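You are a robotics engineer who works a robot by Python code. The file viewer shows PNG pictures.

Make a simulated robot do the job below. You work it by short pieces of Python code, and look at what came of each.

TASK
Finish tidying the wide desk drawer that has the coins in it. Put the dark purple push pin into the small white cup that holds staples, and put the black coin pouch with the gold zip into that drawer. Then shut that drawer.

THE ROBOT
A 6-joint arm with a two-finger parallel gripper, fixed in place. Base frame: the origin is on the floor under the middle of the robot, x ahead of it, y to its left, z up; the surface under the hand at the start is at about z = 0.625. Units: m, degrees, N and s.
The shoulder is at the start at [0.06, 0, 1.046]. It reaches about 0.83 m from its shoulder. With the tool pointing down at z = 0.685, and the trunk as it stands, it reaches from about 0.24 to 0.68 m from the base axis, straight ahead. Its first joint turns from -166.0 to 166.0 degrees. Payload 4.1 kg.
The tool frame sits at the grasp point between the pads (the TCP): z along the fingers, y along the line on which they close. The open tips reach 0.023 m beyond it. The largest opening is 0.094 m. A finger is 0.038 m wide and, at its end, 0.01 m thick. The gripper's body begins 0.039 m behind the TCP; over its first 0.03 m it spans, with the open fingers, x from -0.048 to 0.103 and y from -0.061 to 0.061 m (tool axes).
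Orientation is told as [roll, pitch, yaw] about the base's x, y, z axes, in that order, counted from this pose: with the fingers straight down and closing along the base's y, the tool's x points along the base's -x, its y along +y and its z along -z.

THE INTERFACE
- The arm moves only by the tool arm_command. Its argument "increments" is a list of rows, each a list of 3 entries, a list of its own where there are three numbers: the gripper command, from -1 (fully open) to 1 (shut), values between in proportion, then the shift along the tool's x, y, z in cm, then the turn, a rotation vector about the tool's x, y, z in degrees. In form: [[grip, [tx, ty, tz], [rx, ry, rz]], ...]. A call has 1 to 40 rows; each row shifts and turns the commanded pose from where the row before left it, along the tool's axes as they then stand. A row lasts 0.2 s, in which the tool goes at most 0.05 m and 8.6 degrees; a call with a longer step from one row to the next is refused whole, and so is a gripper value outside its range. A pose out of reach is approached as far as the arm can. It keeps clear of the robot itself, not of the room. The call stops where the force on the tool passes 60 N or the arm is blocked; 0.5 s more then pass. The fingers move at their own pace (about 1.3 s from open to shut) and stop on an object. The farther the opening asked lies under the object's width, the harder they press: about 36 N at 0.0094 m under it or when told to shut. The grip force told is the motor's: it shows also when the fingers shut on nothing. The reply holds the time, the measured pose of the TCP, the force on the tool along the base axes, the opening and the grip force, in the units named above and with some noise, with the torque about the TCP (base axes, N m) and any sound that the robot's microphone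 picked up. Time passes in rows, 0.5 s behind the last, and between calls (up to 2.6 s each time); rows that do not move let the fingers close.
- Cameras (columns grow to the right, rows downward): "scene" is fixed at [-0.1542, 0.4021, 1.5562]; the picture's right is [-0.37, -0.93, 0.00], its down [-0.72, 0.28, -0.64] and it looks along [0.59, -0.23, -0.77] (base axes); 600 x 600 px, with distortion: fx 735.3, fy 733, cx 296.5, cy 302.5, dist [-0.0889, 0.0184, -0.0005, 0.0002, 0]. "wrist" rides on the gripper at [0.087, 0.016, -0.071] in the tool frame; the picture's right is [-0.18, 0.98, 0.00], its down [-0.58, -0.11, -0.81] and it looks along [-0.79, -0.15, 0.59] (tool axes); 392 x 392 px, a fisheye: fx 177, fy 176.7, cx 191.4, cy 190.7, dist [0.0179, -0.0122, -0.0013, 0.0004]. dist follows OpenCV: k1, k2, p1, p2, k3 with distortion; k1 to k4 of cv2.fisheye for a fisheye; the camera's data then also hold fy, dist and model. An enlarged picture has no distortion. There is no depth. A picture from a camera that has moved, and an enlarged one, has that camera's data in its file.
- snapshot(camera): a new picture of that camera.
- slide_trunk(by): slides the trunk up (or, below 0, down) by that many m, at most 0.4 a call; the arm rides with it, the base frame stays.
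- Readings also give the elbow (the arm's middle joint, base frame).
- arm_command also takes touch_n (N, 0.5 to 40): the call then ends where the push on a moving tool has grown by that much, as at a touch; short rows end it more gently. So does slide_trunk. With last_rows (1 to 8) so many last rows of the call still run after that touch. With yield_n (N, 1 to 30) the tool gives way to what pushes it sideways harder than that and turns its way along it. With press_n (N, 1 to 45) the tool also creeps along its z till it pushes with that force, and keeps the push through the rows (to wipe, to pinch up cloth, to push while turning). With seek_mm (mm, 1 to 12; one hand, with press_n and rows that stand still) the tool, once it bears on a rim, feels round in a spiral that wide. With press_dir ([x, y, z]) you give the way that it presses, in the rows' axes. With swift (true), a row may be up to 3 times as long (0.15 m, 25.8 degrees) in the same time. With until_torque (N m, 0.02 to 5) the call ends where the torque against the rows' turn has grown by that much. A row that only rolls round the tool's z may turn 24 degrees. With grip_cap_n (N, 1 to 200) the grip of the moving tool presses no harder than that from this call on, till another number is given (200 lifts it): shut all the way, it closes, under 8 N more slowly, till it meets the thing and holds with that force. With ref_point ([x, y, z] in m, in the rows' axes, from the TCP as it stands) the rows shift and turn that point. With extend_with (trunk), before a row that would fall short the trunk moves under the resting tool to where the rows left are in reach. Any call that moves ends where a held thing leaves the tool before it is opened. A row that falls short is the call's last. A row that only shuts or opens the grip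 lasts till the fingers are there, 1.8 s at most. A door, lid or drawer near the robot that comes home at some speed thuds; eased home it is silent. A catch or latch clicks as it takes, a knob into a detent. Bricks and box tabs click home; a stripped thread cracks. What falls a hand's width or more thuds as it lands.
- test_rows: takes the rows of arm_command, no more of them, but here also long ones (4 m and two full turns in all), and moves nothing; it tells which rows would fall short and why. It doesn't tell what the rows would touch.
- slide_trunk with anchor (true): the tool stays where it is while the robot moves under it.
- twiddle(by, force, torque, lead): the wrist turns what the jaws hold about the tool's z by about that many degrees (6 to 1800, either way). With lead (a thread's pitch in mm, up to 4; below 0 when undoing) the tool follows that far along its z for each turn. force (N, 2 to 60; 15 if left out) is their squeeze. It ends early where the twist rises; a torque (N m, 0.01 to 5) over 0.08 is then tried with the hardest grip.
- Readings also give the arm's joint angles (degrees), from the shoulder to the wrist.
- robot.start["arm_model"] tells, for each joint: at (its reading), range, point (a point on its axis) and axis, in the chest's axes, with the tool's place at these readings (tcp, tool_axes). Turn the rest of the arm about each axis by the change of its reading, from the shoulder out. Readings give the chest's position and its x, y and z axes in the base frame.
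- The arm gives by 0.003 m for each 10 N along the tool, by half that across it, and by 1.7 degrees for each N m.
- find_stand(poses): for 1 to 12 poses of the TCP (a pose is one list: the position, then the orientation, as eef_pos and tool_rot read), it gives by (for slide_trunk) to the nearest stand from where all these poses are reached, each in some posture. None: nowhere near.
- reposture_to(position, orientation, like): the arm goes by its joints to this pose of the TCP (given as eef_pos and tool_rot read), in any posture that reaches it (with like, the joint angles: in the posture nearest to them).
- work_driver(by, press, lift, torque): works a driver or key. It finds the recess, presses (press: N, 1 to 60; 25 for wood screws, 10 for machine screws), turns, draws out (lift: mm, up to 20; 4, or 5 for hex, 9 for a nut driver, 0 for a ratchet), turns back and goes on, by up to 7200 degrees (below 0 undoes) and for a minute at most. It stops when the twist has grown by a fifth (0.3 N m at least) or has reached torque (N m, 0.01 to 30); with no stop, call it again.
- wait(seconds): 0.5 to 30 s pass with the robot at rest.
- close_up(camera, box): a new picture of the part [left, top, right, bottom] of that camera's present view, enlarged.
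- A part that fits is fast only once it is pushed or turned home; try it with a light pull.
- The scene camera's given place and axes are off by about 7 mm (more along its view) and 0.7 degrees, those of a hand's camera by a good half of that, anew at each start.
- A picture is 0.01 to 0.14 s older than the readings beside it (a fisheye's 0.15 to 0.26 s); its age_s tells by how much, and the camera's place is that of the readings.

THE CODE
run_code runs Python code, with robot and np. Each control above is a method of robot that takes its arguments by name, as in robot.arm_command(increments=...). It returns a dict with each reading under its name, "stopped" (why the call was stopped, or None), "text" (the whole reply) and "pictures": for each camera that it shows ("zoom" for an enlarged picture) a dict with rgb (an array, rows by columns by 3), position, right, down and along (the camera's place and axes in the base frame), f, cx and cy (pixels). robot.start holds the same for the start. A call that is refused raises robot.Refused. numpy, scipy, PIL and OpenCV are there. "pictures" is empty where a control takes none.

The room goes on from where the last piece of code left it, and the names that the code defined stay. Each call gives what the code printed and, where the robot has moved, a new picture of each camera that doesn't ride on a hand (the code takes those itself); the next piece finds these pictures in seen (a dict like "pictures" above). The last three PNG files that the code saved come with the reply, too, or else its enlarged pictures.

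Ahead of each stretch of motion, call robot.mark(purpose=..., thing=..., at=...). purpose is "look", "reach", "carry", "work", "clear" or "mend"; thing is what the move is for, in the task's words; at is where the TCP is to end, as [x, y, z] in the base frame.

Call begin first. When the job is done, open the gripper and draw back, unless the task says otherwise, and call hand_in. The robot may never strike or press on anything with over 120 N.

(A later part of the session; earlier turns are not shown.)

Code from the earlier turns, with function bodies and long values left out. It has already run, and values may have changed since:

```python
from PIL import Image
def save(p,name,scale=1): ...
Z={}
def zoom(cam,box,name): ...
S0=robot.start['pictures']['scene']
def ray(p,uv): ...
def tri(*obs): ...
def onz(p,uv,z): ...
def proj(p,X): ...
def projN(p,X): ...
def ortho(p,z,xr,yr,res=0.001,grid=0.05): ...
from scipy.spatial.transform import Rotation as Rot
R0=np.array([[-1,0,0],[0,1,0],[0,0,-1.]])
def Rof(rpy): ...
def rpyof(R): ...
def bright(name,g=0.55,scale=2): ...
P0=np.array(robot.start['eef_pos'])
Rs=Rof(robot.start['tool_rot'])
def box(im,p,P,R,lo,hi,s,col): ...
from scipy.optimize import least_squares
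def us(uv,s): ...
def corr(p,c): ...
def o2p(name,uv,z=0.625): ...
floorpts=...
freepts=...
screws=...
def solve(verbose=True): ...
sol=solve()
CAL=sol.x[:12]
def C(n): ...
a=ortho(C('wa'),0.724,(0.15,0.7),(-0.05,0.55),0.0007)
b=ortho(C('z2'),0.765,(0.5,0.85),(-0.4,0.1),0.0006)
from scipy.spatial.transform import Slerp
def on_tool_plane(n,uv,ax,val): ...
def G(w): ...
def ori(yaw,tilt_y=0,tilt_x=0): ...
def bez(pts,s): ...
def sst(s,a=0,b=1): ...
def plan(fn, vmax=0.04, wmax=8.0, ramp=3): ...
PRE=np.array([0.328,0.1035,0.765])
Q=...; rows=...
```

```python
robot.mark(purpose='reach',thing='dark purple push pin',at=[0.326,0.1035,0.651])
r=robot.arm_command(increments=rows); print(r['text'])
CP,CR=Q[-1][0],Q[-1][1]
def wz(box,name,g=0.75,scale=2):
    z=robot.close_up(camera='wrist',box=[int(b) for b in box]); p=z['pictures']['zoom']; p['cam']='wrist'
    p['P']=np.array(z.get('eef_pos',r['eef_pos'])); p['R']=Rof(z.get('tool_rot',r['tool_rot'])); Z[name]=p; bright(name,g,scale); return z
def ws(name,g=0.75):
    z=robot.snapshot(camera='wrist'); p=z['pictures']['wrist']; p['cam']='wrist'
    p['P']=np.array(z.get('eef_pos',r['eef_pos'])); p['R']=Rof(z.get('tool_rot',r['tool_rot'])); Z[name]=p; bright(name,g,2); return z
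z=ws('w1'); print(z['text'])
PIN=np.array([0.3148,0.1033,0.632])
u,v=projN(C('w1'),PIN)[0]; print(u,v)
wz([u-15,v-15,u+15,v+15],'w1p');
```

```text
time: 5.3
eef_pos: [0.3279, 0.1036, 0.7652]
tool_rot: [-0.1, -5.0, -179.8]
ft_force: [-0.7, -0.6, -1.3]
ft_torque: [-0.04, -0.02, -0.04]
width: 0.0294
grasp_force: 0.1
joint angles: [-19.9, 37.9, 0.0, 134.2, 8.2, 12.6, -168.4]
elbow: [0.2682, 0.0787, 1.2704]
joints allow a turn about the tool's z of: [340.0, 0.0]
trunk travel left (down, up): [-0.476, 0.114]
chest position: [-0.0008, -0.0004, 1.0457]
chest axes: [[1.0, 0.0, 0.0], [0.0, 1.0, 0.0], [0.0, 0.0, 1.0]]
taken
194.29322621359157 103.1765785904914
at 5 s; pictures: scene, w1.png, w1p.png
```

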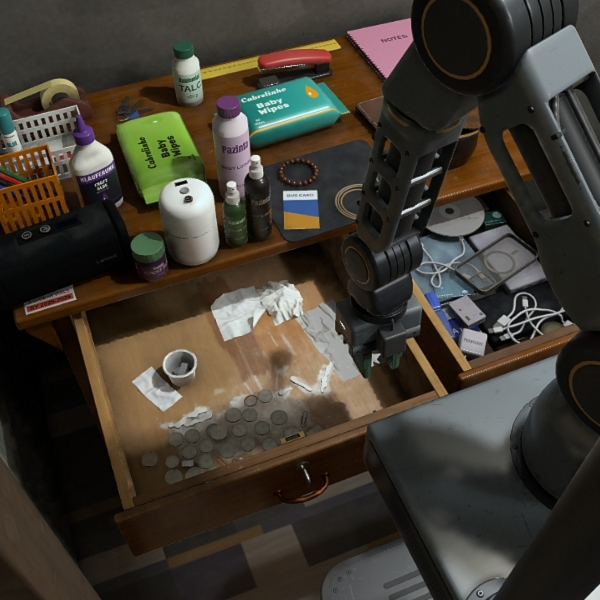

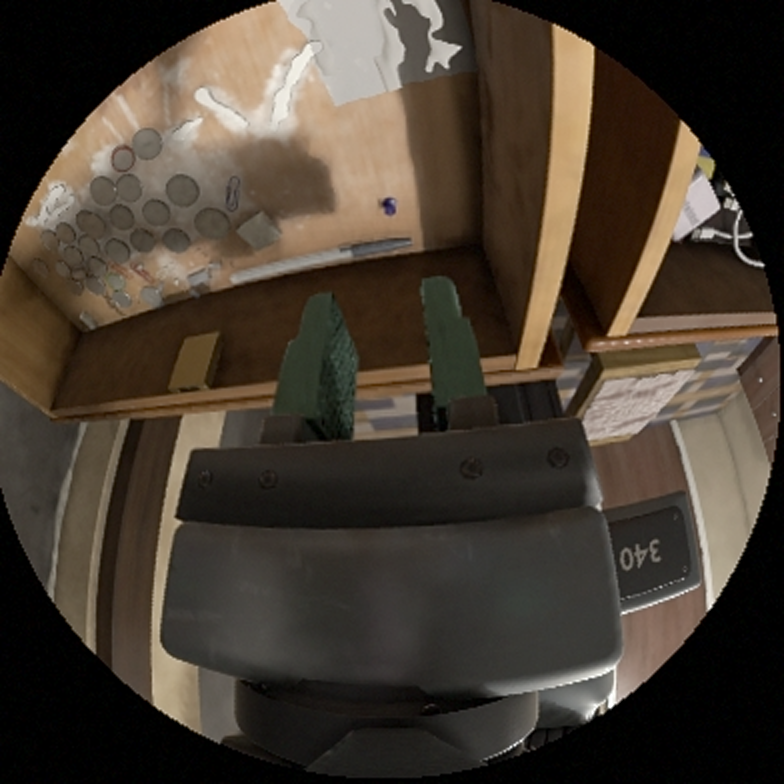

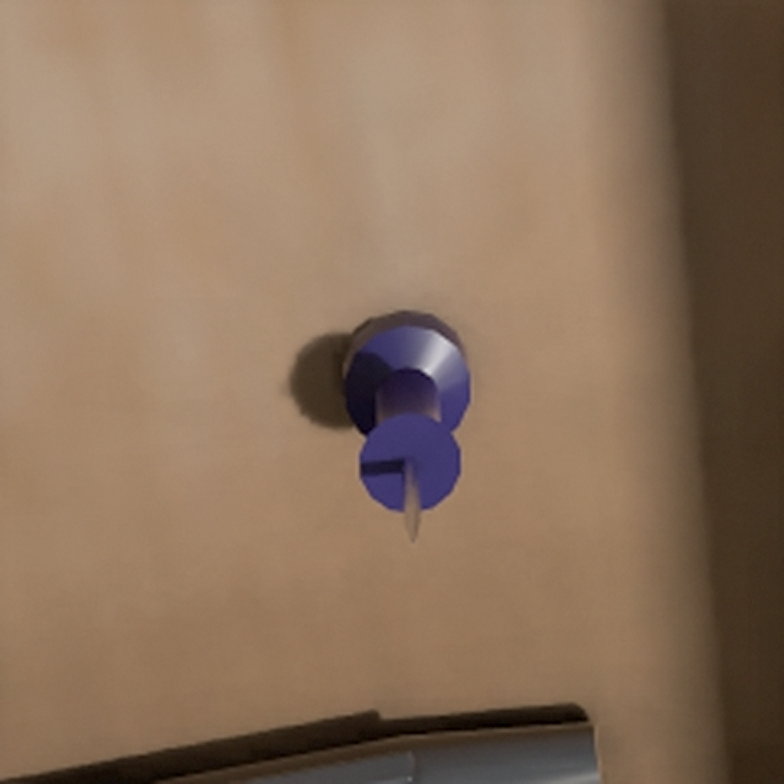

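```python
AM=robot.start['arm_model']
def fk(q,chest=np.array([-0.0008,-0.0004,1.0457]),allp=False):
    T=np.eye(4); pts=[]
    for i in range(7):
        ax=np.array(AM['axis'][i]); p=np.array(AM['point'][i]); pts.append(T[:3,:3]@p+T[:3,3]+chest)
        if np.linalg.norm(ax)<0.5: continue
        Rr=Rot.from_rotvec(ax/np.linalg.norm(ax)*np.radians(q[i]-AM['at'][i])).as_matrix()
        M=np.eye(4);M[:3,:3]=Rr;M[:3,3]=p-Rr@p;T=T@M
    P=T[:3,:3]@np.array(AM['tcp'])+T[:3,3]+chest; R=T[:3,:3]@np.array(AM['tool_axes']).T
    return (P,R,np.array(pts)) if allp else (P,R)
def ik(P,R,q0,**k):
    def f(q):
        p,Rr=fk(q,**k); return np.concatenate([(p-P)*5,Rot.from_matrix(Rr.T@R).as_rotvec(),[q[2]]])
    s=least_squares(f,np.array(q0,float)); return s.x.round(1),round(s.cost,6)
q=r['joint angles']; print(fk(q))
for tx in (0,-1.9): print(ik(np.array([0.326,0.1035,0.651]),ori(180,5,tx),q))
print('needle',tri((C('w1p'),us((413,541),2)),(C('wpin'),us((351,456),2)),(C('sa'),(270,295))))
print('disc',tri((C('w1p'),us((410,463),2)),(C('wpin'),us((370,436),2))))
for z in (0.624,0.626,0.628): print('base',onz(C('w1p'),us((407,386),2),z),onz(C('w1p'),us((343,386),2),z),onz(C('w1p'),us((471,386),2),z))
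print('discw',onz(C('w1p'),us((359,463),2),0.637),onz(C('w1p'),us((462,463),2),0.637))
wz([50,40,170,160],'w1a');wz([150,20,300,170],'w1b');wz([180,110,300,230],'w1c');
```

```text
(array([0.3286, 0.1029, 0.7648]), array([[ 0.9963,  0.0039, -0.0855],
       [ 0.0041, -1.    ,  0.0023],
       [-0.0855, -0.0026, -0.9963]]))
(array([ -20.2,   60.9,    0. ,  123.5,   79.6,    1.7, -239.4]), np.float64(0.0))
(array([ -21.3,   60.9,    0. ,  123.1,    1.8,    1.3, -160.4]), np.float64(0.0))
needle (array([0.3178, 0.1055, 0.6451]), [0.0047, 0.0082, 0.0039])
disc (array([0.3203, 0.1074, 0.6408]), [0.0062, 0.0062])
base [0.312  0.1028 0.624 ] [0.3128 0.1073 0.624 ] [0.3111 0.0983 0.624 ]
base [0.3131 0.1027 0.626 ] [0.3139 0.1071 0.626 ] [0.3122 0.0982 0.626 ]
base [0.3142 0.1025 0.628 ] [0.3151 0.1069 0.628 ] [0.3134 0.0981 0.628 ]
discw [0.3147 0.106  0.637 ] [0.3134 0.0991 0.637 ]
at 5 s; pictures: w1a.png, w1b.png, w1c.png
```

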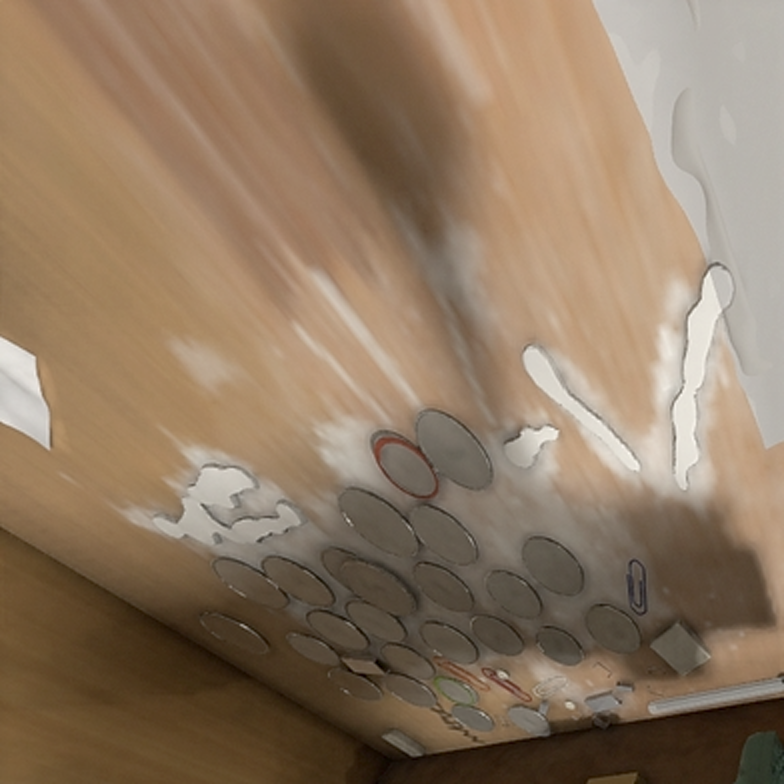

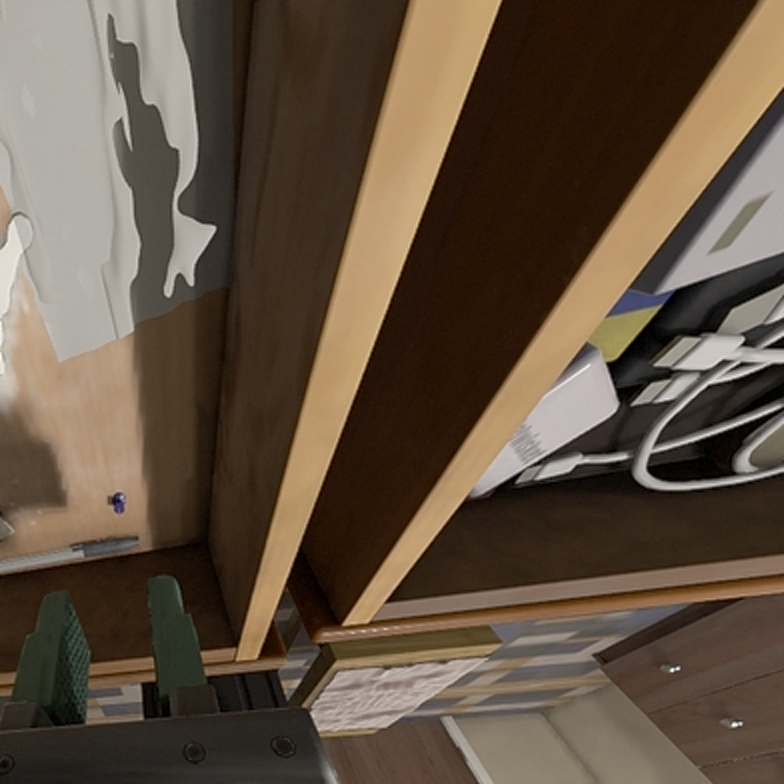

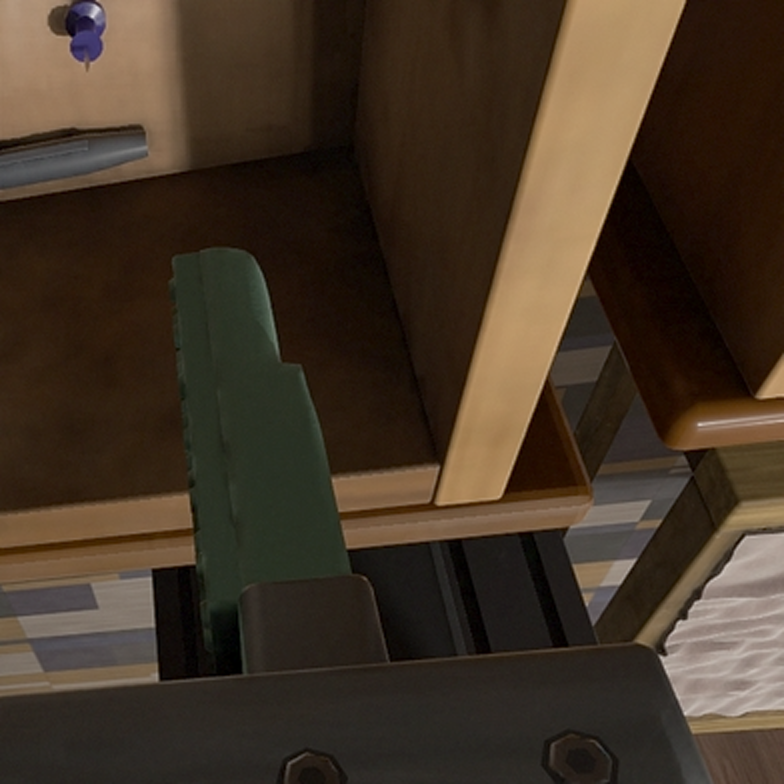

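```python
Z['wpin'].update(cam='wrist',P=P0,R=Rs)
floorpts[0].append(('w1a',us((235,632),2))); floorpts[1].append(('w1a',us((553,565),2))); floorpts[2].append(('w1a',us((406,466),2))); floorpts[3].append(('w1a',us((637,586),2)))
floorpts[6].append(('w1b',us((60,362),2))); floorpts[7].append(('w1b',us((217,227),2)))
freepts[0]=[('w1p',us((413,541),2)),('wpin',us((351,456),2)),('sa',(270,295))]
freepts.append([('w1p',us((410,463),2)),('wpin',us((370,436),2))])
freepts[7].append(('w1c',us((503,498),2)))
sol=solve(); CAL=sol.x[:12]
print('inner corner top',onz(C('w1c'),us((440,464),2),0.724),'floor corner',onz(C('w1c'),us((355,147),2),0.6255))
print('base',onz(C('w1p'),us((407,386),2),0.628))
Image.fromarray(ortho(C('S0'),0.885,(-0.1,0.3),(-0.15,0.3),0.0007)).save('oa.png')
```

```text
cost 13.10931992062153 n 144 max 2.1356168648593483
[ 0.0003  0.     -0.0033  0.0085 -0.0011 -0.0036  0.006  -0.0006 -0.0015  0.002   0.008   0.0019]
[ 0.0245  0.0392  0.0215 -0.0466  0.6256  0.0179  0.0225]
[[ 0.3678  0.4244  0.6255]
 [ 0.3639  0.2319  0.6253]
 [ 0.4059  0.2604  0.6258]
 [ 0.348   0.1992  0.6252]
 [ 0.5245  0.2614  0.6256]
 [ 0.5046  0.4155  0.6255]
 [ 0.3848  0.1197  0.6258]
 [ 0.4089  0.0482  0.6258]
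 [ 0.4363  0.3849  0.6256]
 [ 0.3141  0.1028  0.6453]
 [ 0.4845  0.341   0.6595]
 [ 0.6316 -0.2202  0.8206]
 [ 0.5881 -0.1628  0.6971]
 [ 0.569   0.0833  0.7667]
 [ 0.6421  0.0579  0.7751]
 [ 0.2745  0.244   0.7245]
 [ 0.257   0.0289  0.724 ]
 [ 0.2578  0.468   0.7232]
 [ 0.3141  0.1028  0.6364]]
inner corner top [0.2716 0.0431 0.724 ] floor corner [0.2697 0.0423 0.6255]
base [0.3147 0.1027 0.628 ]
at 5 s; pictures: oa.png
```

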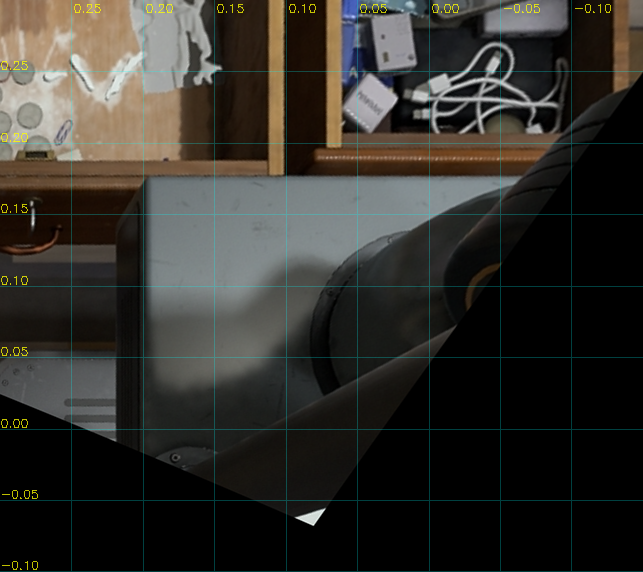

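```python
robot.mark(purpose='reach',thing='dark purple push pin',at=[0.3245,0.1028,0.650])
r=robot.slide_trunk(by=-0.097,touch_n=6); print(r['text'])
ws('w2'); u,v=projN(C('w2'),[0.3141,0.1028,0.636])[0]; print(u,v)
wz([u-45,v-45,u+45,v+45],'w2p');
print([projN(C('w2p'),[0.3141,0.1028,z])[0]*2+0.5 for z in (0.6245,0.6364,0.6453)])
```

```text
time: 11.8
eef_pos: [0.3287, 0.1033, 0.6678]
tool_rot: [-0.1, -4.9, -179.9]
ft_force: [-0.1, 0.5, 1.1]
ft_torque: [-0.01, 0.01, 0.01]
width: 0.0294
grasp_force: 0.2
joint angles: [-20.0, 38.4, 0.0, 134.1, 8.5, 12.2, -168.4]
elbow: [0.2715, 0.0749, 1.1727]
trunk travel left (down, up): [-0.379, 0.211]
chest position: [0.0009, 0.0005, 0.9517]
chest axes: [[1.0, 0.0, 0.0], [0.0, 1.0, -0.0001], [0.0, 0.0001, 1.0]]
198.17632503447908 165.82024673721426
[array([384.0604, 336.8933]), array([387.4753, 422.4076]), array([390.2247, 491.2585])]
at 12 s; pictures: scene, w2.png, w2p.png
```

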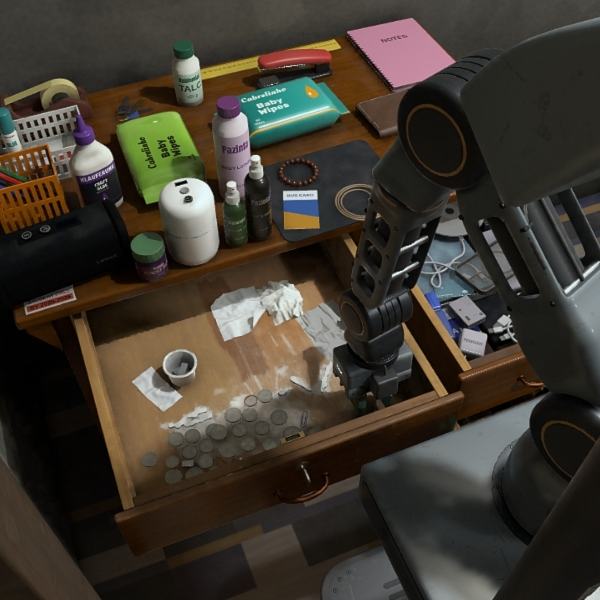

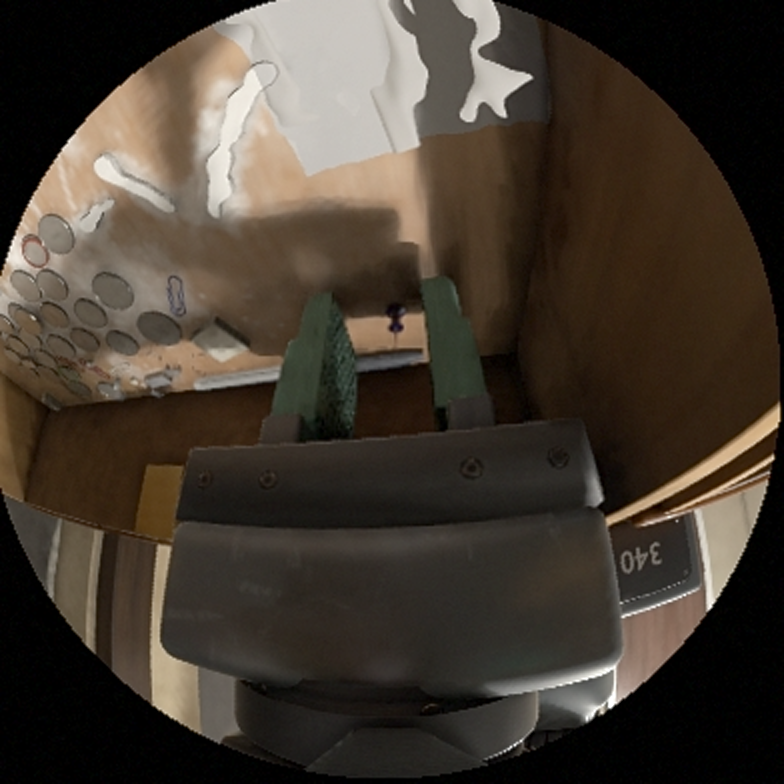

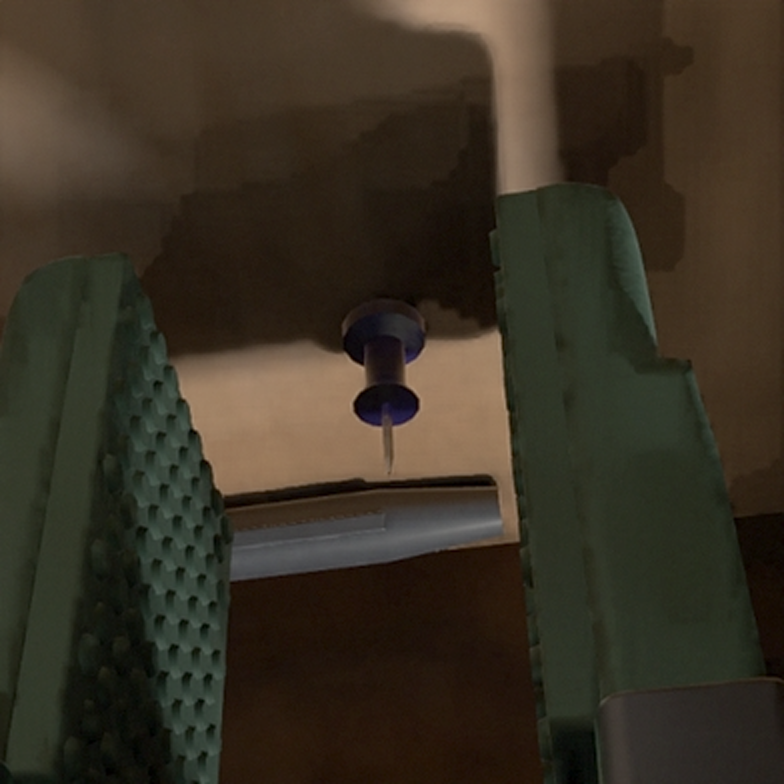

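```python
freepts[0].append(('w2p',us((390,475),2))); freepts[-1].append(('w2p',us((387,405),2)))
wz([130,20,290,110],'w2a'); wz([20,100,120,200],'w2b')
for n in ['wa','w1p','w2p']:
    p=Z[n]; print(n,p['R'].T@(p['position']-p['P']),p['R'].T@p['along'],p['R'].T@p['right'])
print(tri(*[(C(n),uv) for n,uv in freepts[0] if n in('w1p','w2p')]),tri(*[(C(n),uv) for n,uv in freepts[-1] if n in('w1p','w2p')]))
print(Z['w2a']['rgb'].shape)
```

```text
wa [ 0.0838  0.017  -0.0708] [-0.7938 -0.1499  0.5894] [-0.1846  0.9829  0.0016]
w1p [ 0.0886  0.0163 -0.0721] [-0.7923 -0.1491  0.5917] [-0.1846  0.9828  0.0005]
w2p [ 0.0876  0.0158 -0.0709] [-0.7927 -0.1498  0.5909] [-0.1855  0.9827  0.0002]
(array([0.3115, 0.1031, 0.6413]), [0.0, 0.0]) (array([0.3114, 0.1031, 0.6317]), [0.0, 0.0])
(392, 392, 3)
at 12 s; pictures: w2a.png, w2b.png
```

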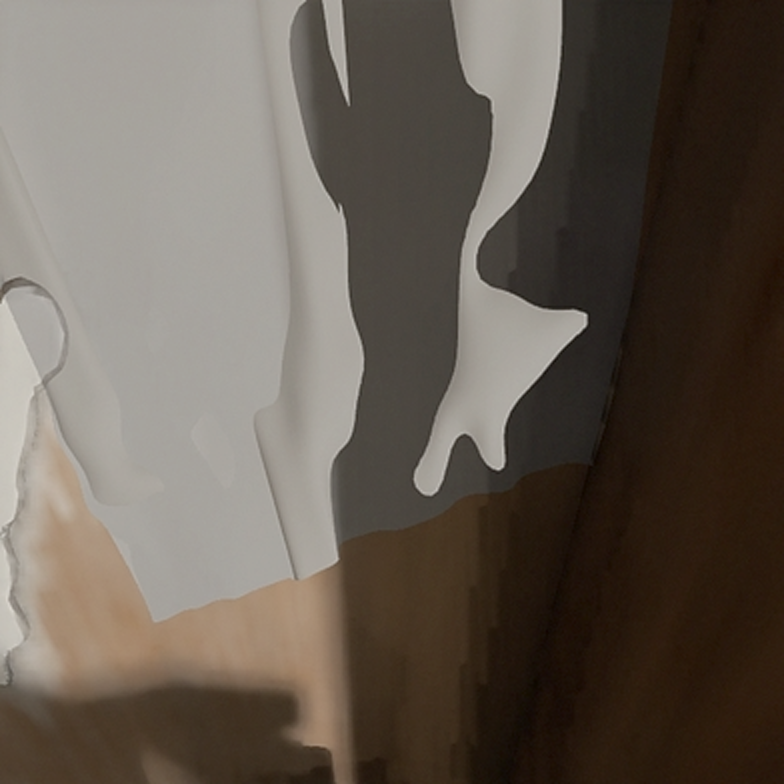

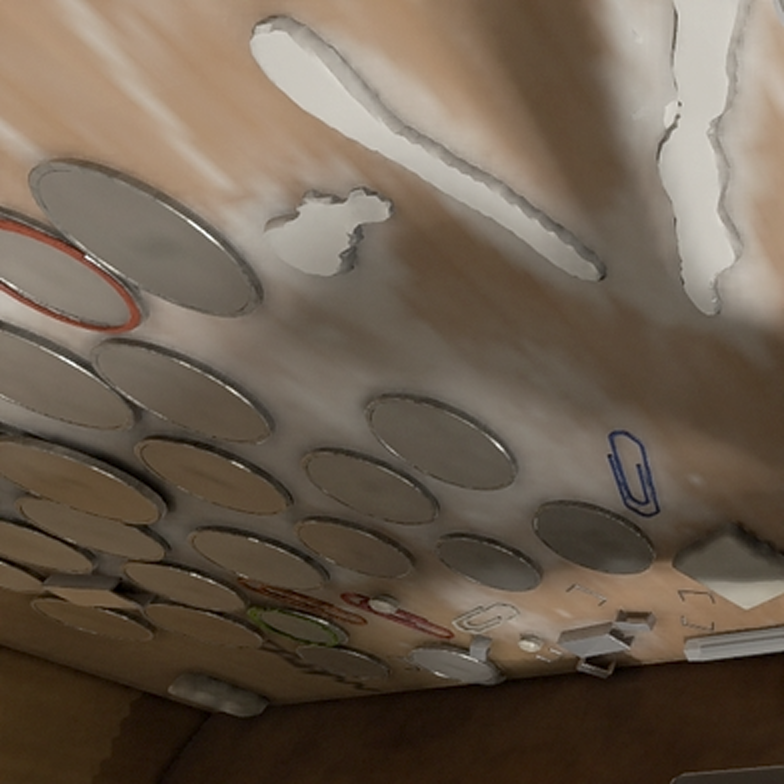

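```python
floorpts[1].append(('w2b',us((441,443),2))); floorpts[3].append(('w2b',us((634,474),2)))
floorpts[6].append(('w2a',us((155,622),2))); floorpts[7].append(('w2a',us((587,319),2)))
def station(n): return 1 if n.startswith('w1') else 2 if n.startswith('w2') else 0
def solve2(nominal):
    pts=floorpts+freepts
    X0=np.concatenate([tri(*[(C(n),uv) for n,uv in o])[0] for o in pts])
    x0=np.concatenate([np.zeros(12),[0.0245,0.039,0.0215,-0.0466,0.626,0.018,0.0225],np.zeros(9),X0])
    def res(x):
        c=x[:12]; xs,y1,y2,zs,zf,fx,fz=x[12:19]; so=x[19:28].reshape(3,3); X=x[28:].reshape(-1,3)
        Cc={}
        def cam(n):
            if n not in Cc:
                p=dict(Z[n])
                if p.get('cam')=='wrist':
                    if nominal: p['position']=p['P']+p['R']@np.array([0.087,0.016,-0.071])
                    p['position']=p['position']+so[station(n)]
                Cc[n]=corr(p,c)
            return Cc[n]
        r=[c[:3]/0.005,c[3:6]/0.008,c[6:9]/0.0028,c[9:12]/0.0045,[(zf-0.6255)/0.003,(fx-0.018)/0.001,(fz-0.0225)/0.001],so.ravel()/0.0006]
        for i,o in enumerate(pts):
            for n,uv in o: r.append((projN(cam(n),X[i])[0]-uv)/max(1.0,Z[n]['f']/900))
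            if i<len(floorpts): r.append([(X[i,2]-zf)/0.0008])
        for suv,(wn,wuv),sg,k in screws:
            Q=P0+so[0]+Rs@np.array([xs,sg*(y1,y2)[k],zs])
            r.append((projN(cam('sg'),Q)[0]-us(suv,1.5))/1.5); r.append((projN(cam(wn),Q)[0]-us(wuv,2))/1.0)
        for n,uv,s,q in [('fl',(432,124),2,(fx,-0.047,fz)),('fl',(541,290),2,(-fx,-0.047,fz)),('fr',(246,186),2,(fx,0.047,fz)),('fr',(215,365),2,(-fx,0.047,fz)),('sg',(260,806),1.5,(fx,0.047,fz)),('sg',(731,666),1.5,(fx,-0.047,fz))]:
            r.append((projN(cam(n),P0+so[0]+Rs@np.array(q))[0]-us(uv,s))/3)
        return np.concatenate(r)
    s=least_squares(res,x0,loss='soft_l1',x_scale=0.001)
    print('cost',s.cost,'max',np.abs(s.fun).max()); print(s.x[:12]); print(s.x[12:19]); print(s.x[19:28]); print(s.x[28:].reshape(-1,3))
    return s
sA=solve2(False); sB=solve2(True)
```

```text
cost 16.300730768735725 max 2.232094170789932
[-0.0007 -0.0005 -0.0017  0.0097 -0.0005 -0.0032  0.0062 -0.0006 -0.0019  0.0009  0.0084  0.0016]
[ 0.0246  0.0393  0.0216 -0.0468  0.6242  0.018   0.0225]
[-0.0001 -0.      0.     -0.      0.0001 -0.0007  0.0001 -0.      0.0008]
[[ 0.3678  0.4254  0.6241]
 [ 0.3643  0.2325  0.624 ]
 [ 0.4061  0.2609  0.6244]
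 [ 0.3479  0.1992  0.6233]
 [ 0.5248  0.2619  0.6242]
 [ 0.5049  0.4164  0.6242]
 [ 0.3845  0.1197  0.6247]
 [ 0.4087  0.0478  0.6245]
 [ 0.4364  0.3857  0.6242]
 [ 0.3138  0.1027  0.6438]
 [ 0.4846  0.3417  0.6585]
 [ 0.6321 -0.2207  0.8196]
 [ 0.5884 -0.1631  0.696 ]
 [ 0.5691  0.0834  0.7661]
 [ 0.6422  0.058   0.7746]
 [ 0.2741  0.2443  0.7238]
 [ 0.2567  0.0286  0.7232]
 [ 0.2573  0.4689  0.7228]
 [ 0.3139  0.1027  0.6347]]
cost 16.339720028063056 max 3.1111090103372483
[ 0.0011  0.0004  0.001   0.0087  0.0046 -0.0044  0.0031  0.0005 -0.0025  0.0018  0.014   0.0023]
[ 0.0248  0.0393  0.0216 -0.0472  0.6244  0.0181  0.0226]
[-0.0003 -0.0002 -0.      0.0002 -0.0001 -0.0004  0.      0.0003  0.0005]
[[ 0.3647  0.4246  0.6243]
 [ 0.3611  0.2318  0.6243]
 [ 0.4028  0.2602  0.6246]
 [ 0.3448  0.1985  0.6235]
 [ 0.5211  0.2612  0.6244]
 [ 0.5014  0.4155  0.6244]
 [ 0.3812  0.1189  0.6248]
 [ 0.4054  0.0468  0.6247]
 [ 0.4331  0.3849  0.6244]
 [ 0.3107  0.1019  0.644 ]
 [ 0.4813  0.3409  0.6586]
 [ 0.6304 -0.2223  0.8179]
 [ 0.5861 -0.1647  0.6943]
 [ 0.5677  0.0821  0.764 ]
 [ 0.6413  0.0564  0.7718]
 [ 0.2715  0.2439  0.7244]
 [ 0.254   0.0282  0.7233]
 [ 0.2549  0.4684  0.7233]
 [ 0.3107  0.1019  0.6348]]
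at 12 s; pictures: none, as the robot has not moved
```

```python
CAL=sA.x[:12]
CP=np.array([0.3284,0.1034,0.668]); CR=ori(180,5)
def lin(P1,R1,g0,g1):
    Pa,Ra=CP.copy(),CR.copy(); sl=Slerp([0,1],Rot.from_matrix([Ra,R1]))
    return lambda s:(Pa+(np.array(P1)-Pa)*s,sl(float(np.clip(s,0,1))).as_matrix(),g0+(g1-g0)*s)
rows,Q=plan(lin([0.3215,0.1022,0.6483],ori(180,2.5,-0.9),G(0.03),G(0.022)),vmax=0.005,ramp=1)
print(ik(Q[-1][0],Q[-1][1],r['joint angles'],chest=np.array(r['chest position'])))
r=robot.arm_command(increments=rows,touch_n=4); print(r['text']); CP,CR=Q[-1][0],Q[-1][1]
wz([153,125,243,215],'w3p');
```

```text
(array([ -21.3,   41.9,    0. ,  135.3,    0.7,    5.4, -159.3]), np.float64(0.0))
time: 13.7
eef_pos: [0.3216, 0.103, 0.6481]
tool_rot: [0.8, -2.7, 179.9]
ft_force: [-0.5, 0.0, 1.1]
ft_torque: [0.04, -0.04, 0.01]
width: 0.0224
grasp_force: 0.0
joint angles: [-21.2, 41.7, 0.0, 135.0, 2.1, 6.1, -160.9]
elbow: [0.2805, 0.0852, 1.1607]
joints allow a turn about the tool's z of: [330.0, -10.0]
trunk travel left (down, up): [-0.381, 0.209]
chest position: [0.0009, 0.0005, 0.9516]
chest axes: [[1.0, 0.0, 0.0], [0.0, 1.0, -0.0001], [0.0, 0.0001, 1.0]]
stopped in row 6: the force on the tool changed by as much as was asked; the commanded pose now lies on the row's line, as far along as the tool got
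at 14 s; pictures: scene, w3p.png
```

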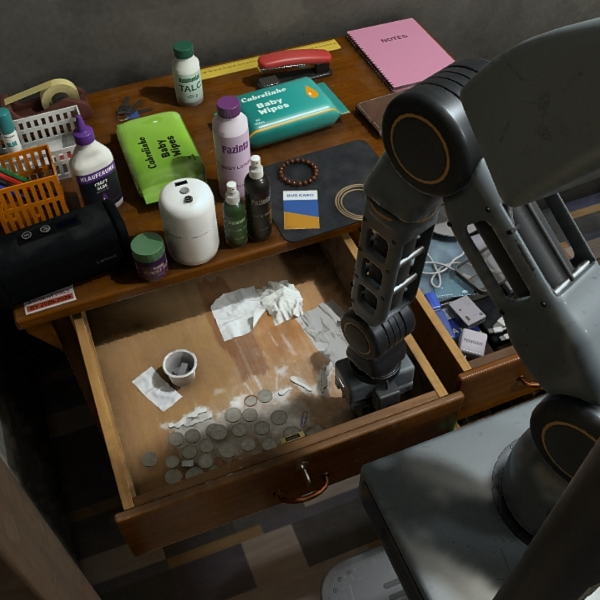

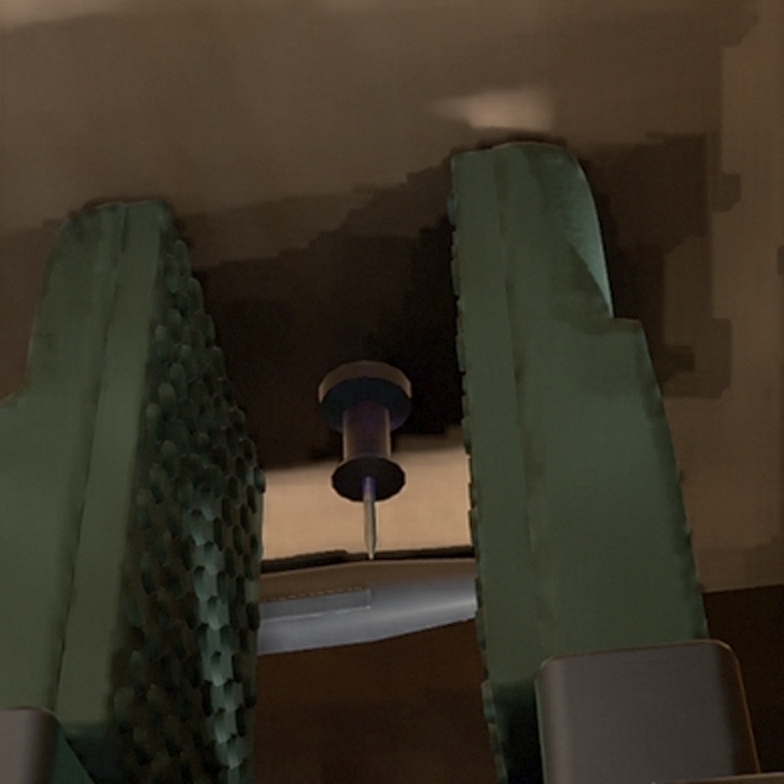

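```python
r=robot.arm_command(increments=[[1,[0,0,-0.03],[0,0,0]],[1,[0,0,0],[0,0,0]],[1,[0,0,0],[0,0,0]]],grip_cap_n=7.5); print(r['text'])
wz([153,125,243,215],'w4p');
```

```text
time: 16.4
eef_pos: [0.3216, 0.1034, 0.6484]
tool_rot: [0.8, -2.7, 179.9]
ft_force: [-0.8, 0.2, 0.0]
mean force: [-0.12, 0.17, -0.15]
ft_torque: [-0.01, -0.01, -0.02]
width: 0.0076
grasp_force: 34.4
joint angles: [-21.3, 41.6, 0.0, 135.0, 1.8, 6.2, -160.5]
elbow: [0.2805, 0.0852, 1.1607]
joints allow a turn about the tool's z of: [330.0, -10.0]
trunk travel left (down, up): [-0.381, 0.209]
chest position: [0.0009, 0.0005, 0.9517]
chest axes: [[1.0, 0.0, 0.0], [0.0, 1.0, -0.0001], [0.0, 0.0001, 1.0]]
at 16 s; pictures: scene, w4p.png
```

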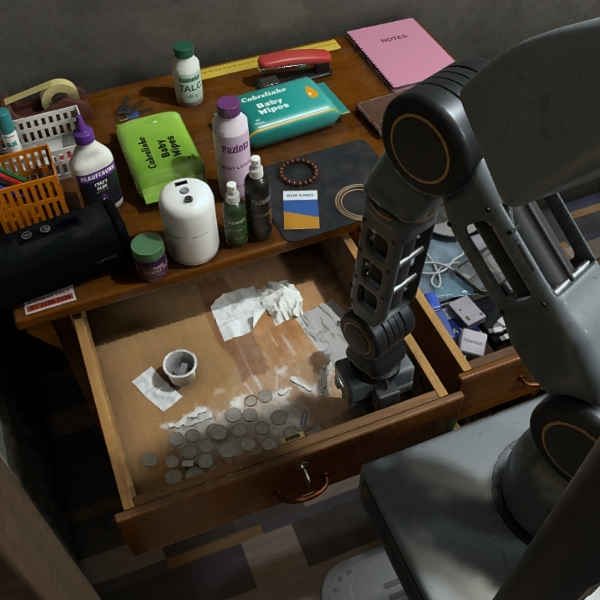

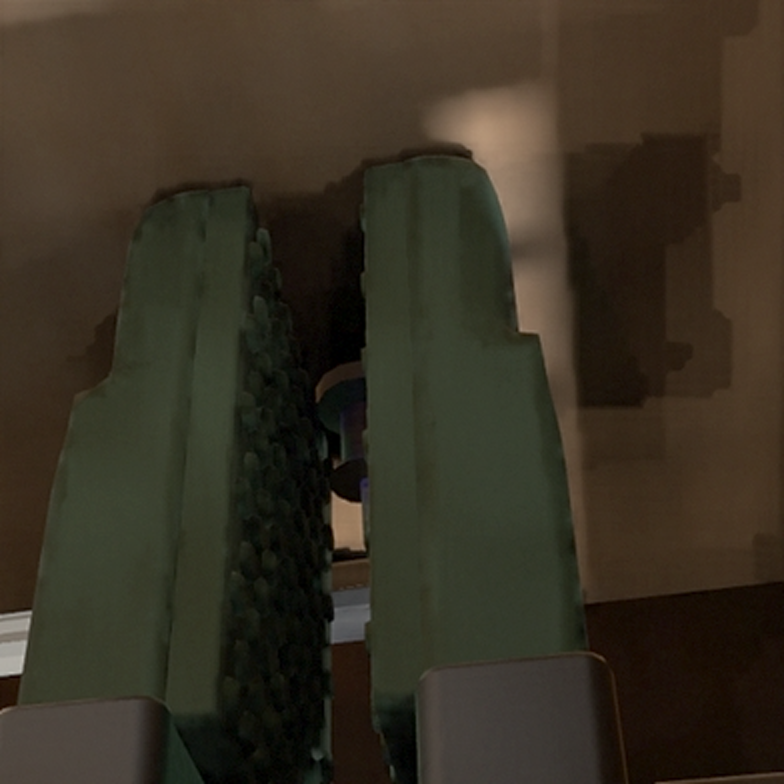

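```python
CP=np.array([0.3216,0.1028,0.6485])
T=np.array([0.482,0.3315,0.700]); Pa=CP.copy()
rows,Q=plan(lambda s:(bez([Pa,Pa+[0.012,0.005,0.11],T+[-0.02,-0.05,0.04],T],s),ori(180-90*np.clip((s-0.22)/0.76,0,1),2.5*(1-sst(s,0.3,0.9)),-0.9*(1-sst(s,0.3,0.9))),1.0),vmax=0.025,wmax=8.0,ramp=2)
q=r['joint angles']
for P_,R_,g in Q[::2]:
    q,c=ik(P_,R_,q,chest=np.array(r['chest position'])); print(P_,rpyof(R_).round(0),q)
t=robot.test_rows(increments=rows)['text']; print(len(rows),t)
if 'every row' in t:
    robot.mark(purpose='carry',thing='dark purple push pin',at=[0.482,0.3315,0.686])
    r=robot.arm_command(increments=rows); print(r['text']); CP,CR=Q[-1][0],Q[-1][1]
    ws('w5'); wz([133,95,263,225],'w5p'); zoom('scene',[130,300,240,410],'s5'); bright('s5',0.75,1)
```

```text
[0.3216 0.1028 0.6485] [  1.  -2. 180.] [ -21.4   41.9   -0.   135.3    0.7    5.5 -159.3]
[0.3262 0.1066 0.6711] [  1.  -2. 180.] [ -21.8   37.3   -0.   135.9    0.5    9.5 -158.7]
[0.3457 0.1296 0.7054] [  1.  -2. 179.] [ -24.3   32.     0.   132.5    0.7   18.1 -155. ]
[0.3689 0.1595 0.7221] [  2.  -2. 164.] [ -27.2   31.8   -0.   126.3    0.8   24.5 -137.2]
[0.3955 0.1957 0.7301] [  2.  -1. 149.] [ -30.1   34.4    0.   118.2    0.7   29.5 -119.2]
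[0.4226 0.234  0.7306] [  1.  -1. 134.] [ -32.8   38.7    0.   108.9    0.5   33.6 -101.4]
[0.4479 0.2718 0.7251] [  0.  -0. 119.] [-35.   44.2  -0.   99.1   0.2  37.2 -83.9]
[0.4684 0.305  0.7148] [  0.   0. 104.] [-36.8  50.1   0.   89.5   0.   40.5 -66.9]
[0.4799 0.3267 0.7035] [ 0.  0. 91.] [-37.9  54.6   0.   82.5  -0.   42.8 -53.3]
17 every row is in reach
time: 20.2
eef_pos: [0.4844, 0.3315, 0.7004]
tool_rot: [0.2, -0.5, 90.0]
ft_force: [-0.9, 0.0, 0.3]
ft_torque: [0.0, -0.01, -0.02]
width: 0.0059
grasp_force: 8.8
joint angles: [-37.9, 55.8, 0.0, 80.6, 0.6, 43.5, -52.5]
elbow: [0.2824, 0.1695, 1.0984]
joints allow a turn about the tool's z of: [220.0, -120.0]
trunk travel left (down, up): [-0.381, 0.209]
chest position: [0.0009, 0.0006, 0.9517]
chest axes: [[1.0, 0.0, -0.0001], [0.0, 1.0, -0.0002], [0.0001, 0.0002, 1.0]]
at 20 s; pictures: scene, w5.png, w5p.png, s5.png
```

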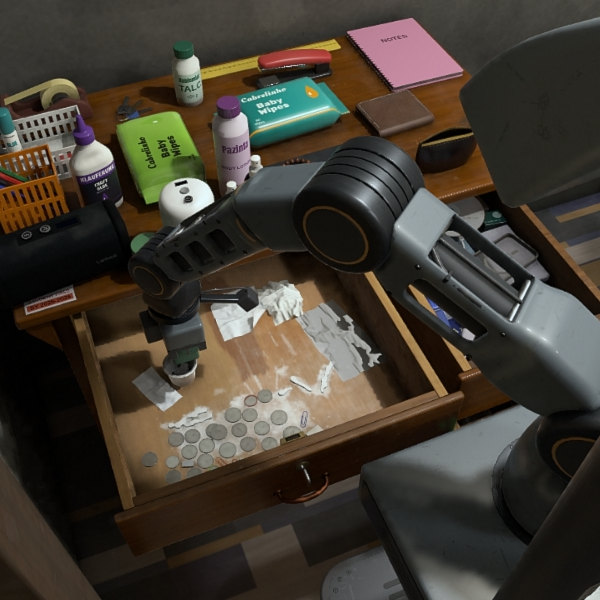

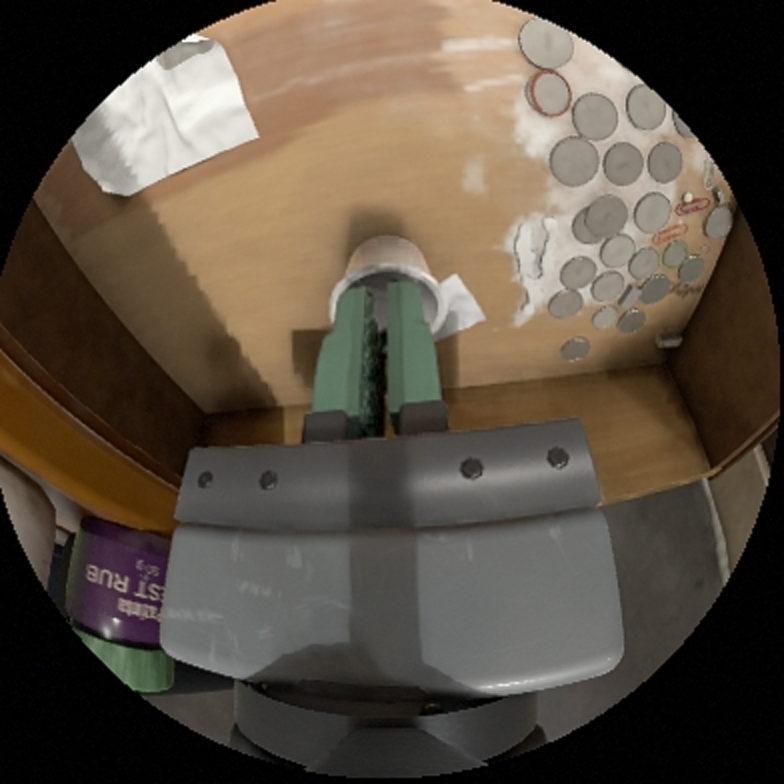

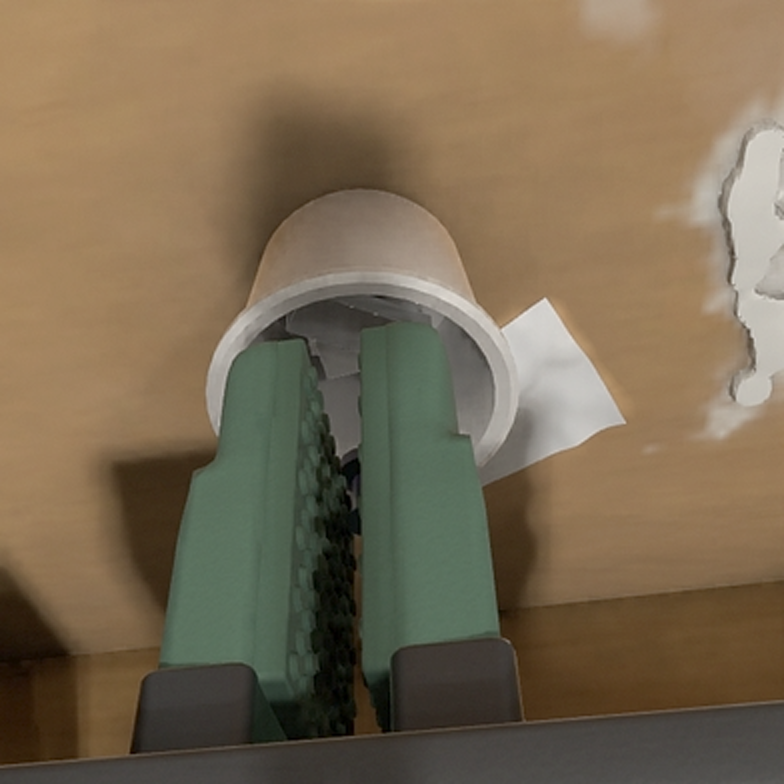

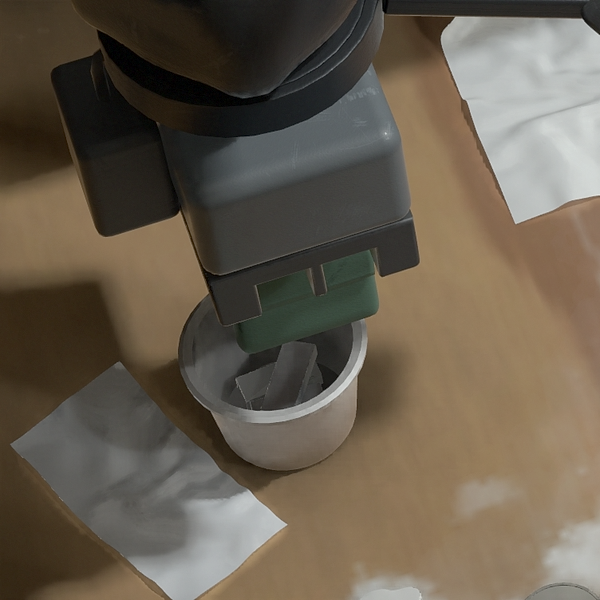

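```python
def circ(P):
    P=np.array(P)[:,:2];A=np.c_[2*P,np.ones(len(P))];s=np.linalg.lstsq(A,(P**2).sum(1),rcond=None)[0];return s[:2].round(4),round(np.sqrt(s[2]+s[0]**2+s[1]**2),4)
rim=[(217,436),(206,395),(215,350),(245,307),(300,279),(360,270),(420,277),(475,303),(510,345),(520,390),(508,435),(482,466)]
for z in (0.655,0.6585,0.662): print(z,circ([onz(C('w5p'),us(uv,2),z) for uv in rim]),circ([onz(C('s5'),uv,z) for uv in [(205,297),(185,325),(178,355),(190,392),(225,416),(265,422),(320,404),(355,372),(368,335)]]))
print(Z['w5p']['position'],Z['w5p']['R'].T@(Z['w5p']['position']-Z['w5p']['P']))
wz([173,152,213,192],'w5q',g=0.45)
print(on_tool_plane('w3p',us((369,479),2),1,0),on_tool_plane('w3p',us((365,400),2),1,0))
```

```text
0.655 (array([0.485 , 0.3442]), np.float64(0.0265)) (array([0.4879, 0.3416]), np.float64(0.0257))
0.6585 (array([0.4845, 0.3411]), np.float64(0.0258)) (array([0.4854, 0.3419]), np.float64(0.0256))
0.662 (array([0.484 , 0.3379]), np.float64(0.025)) (array([0.4829, 0.3421]), np.float64(0.0255))
[0.4671 0.2452 0.7709] [ 0.0857  0.0175 -0.0712]
[-0.0139  0.      0.0188] [-0.0122  0.      0.028 ]
at 20 s; pictures: w5q.png
```

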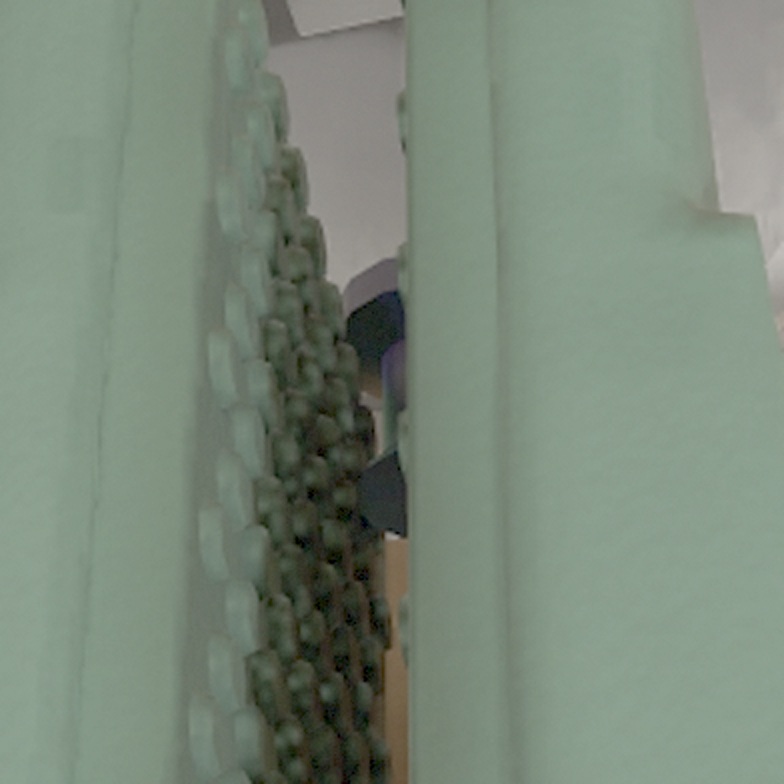

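```python
r=robot.arm_command(increments=[[1,[0,0,0.5],[0,0,0]],[1,[0,0,0.65],[0,0,0]],[1,[0,0,0.35],[0,0,0]]]); print(r['text'])
robot.mark(purpose='clear',thing='dark purple push pin',at=[0.484,0.3315,0.685])
r=robot.arm_command(increments=[[G(0.024),[0,0,0],[0,0,0]]]); print(r['text'])
wz([143,110,253,220],'w6p',g=0.6); zoom('scene',[130,310,230,410],'s6'); bright('s6',0.7,1);
```

```text
time: 21.1
eef_pos: [0.4832, 0.3293, 0.6849]
tool_rot: [0.2, -0.5, 90.0]
ft_force: [0.6, -0.2, 0.3]
ft_torque: [-0.02, 0.0, -0.01]
width: 0.0059
grasp_force: 8.7
joint angles: [-37.9, 57.6, 0.0, 80.1, 0.6, 42.2, -52.6]
elbow: [0.2837, 0.1748, 1.0884]
joints allow a turn about the tool's z of: [220.0, -120.0]
trunk travel left (down, up): [-0.381, 0.209]
chest position: [0.0009, 0.0005, 0.9517]
chest axes: [[1.0, 0.0, 0.0], [0.0, 1.0, -0.0001], [0.0, 0.0001, 1.0]]
time: 22.3
eef_pos: [0.4835, 0.3295, 0.685]
tool_rot: [0.2, -0.1, 90.0]
ft_force: [-0.2, -0.6, 0.2]
mean force: [-0.09, -0.35, -0.05]
ft_torque: [0.02, -0.02, 0.01]
width: 0.024
grasp_force: 0.1
joint angles: [-38.0, 57.8, 0.0, 79.8, 0.3, 42.6, -52.3]
elbow: [0.2839, 0.1735, 1.0852]
joints allow a turn about the tool's z of: [220.0, -120.0]
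trunk travel left (down, up): [-0.381, 0.209]
chest position: [0.0009, 0.0006, 0.9517]
chest axes: [[1.0, 0.0, 0.0], [0.0, 1.0, -0.0001], [0.0, 0.0001, 1.0]]
at 22 s; pictures: scene, w6p.png, s6.png
```

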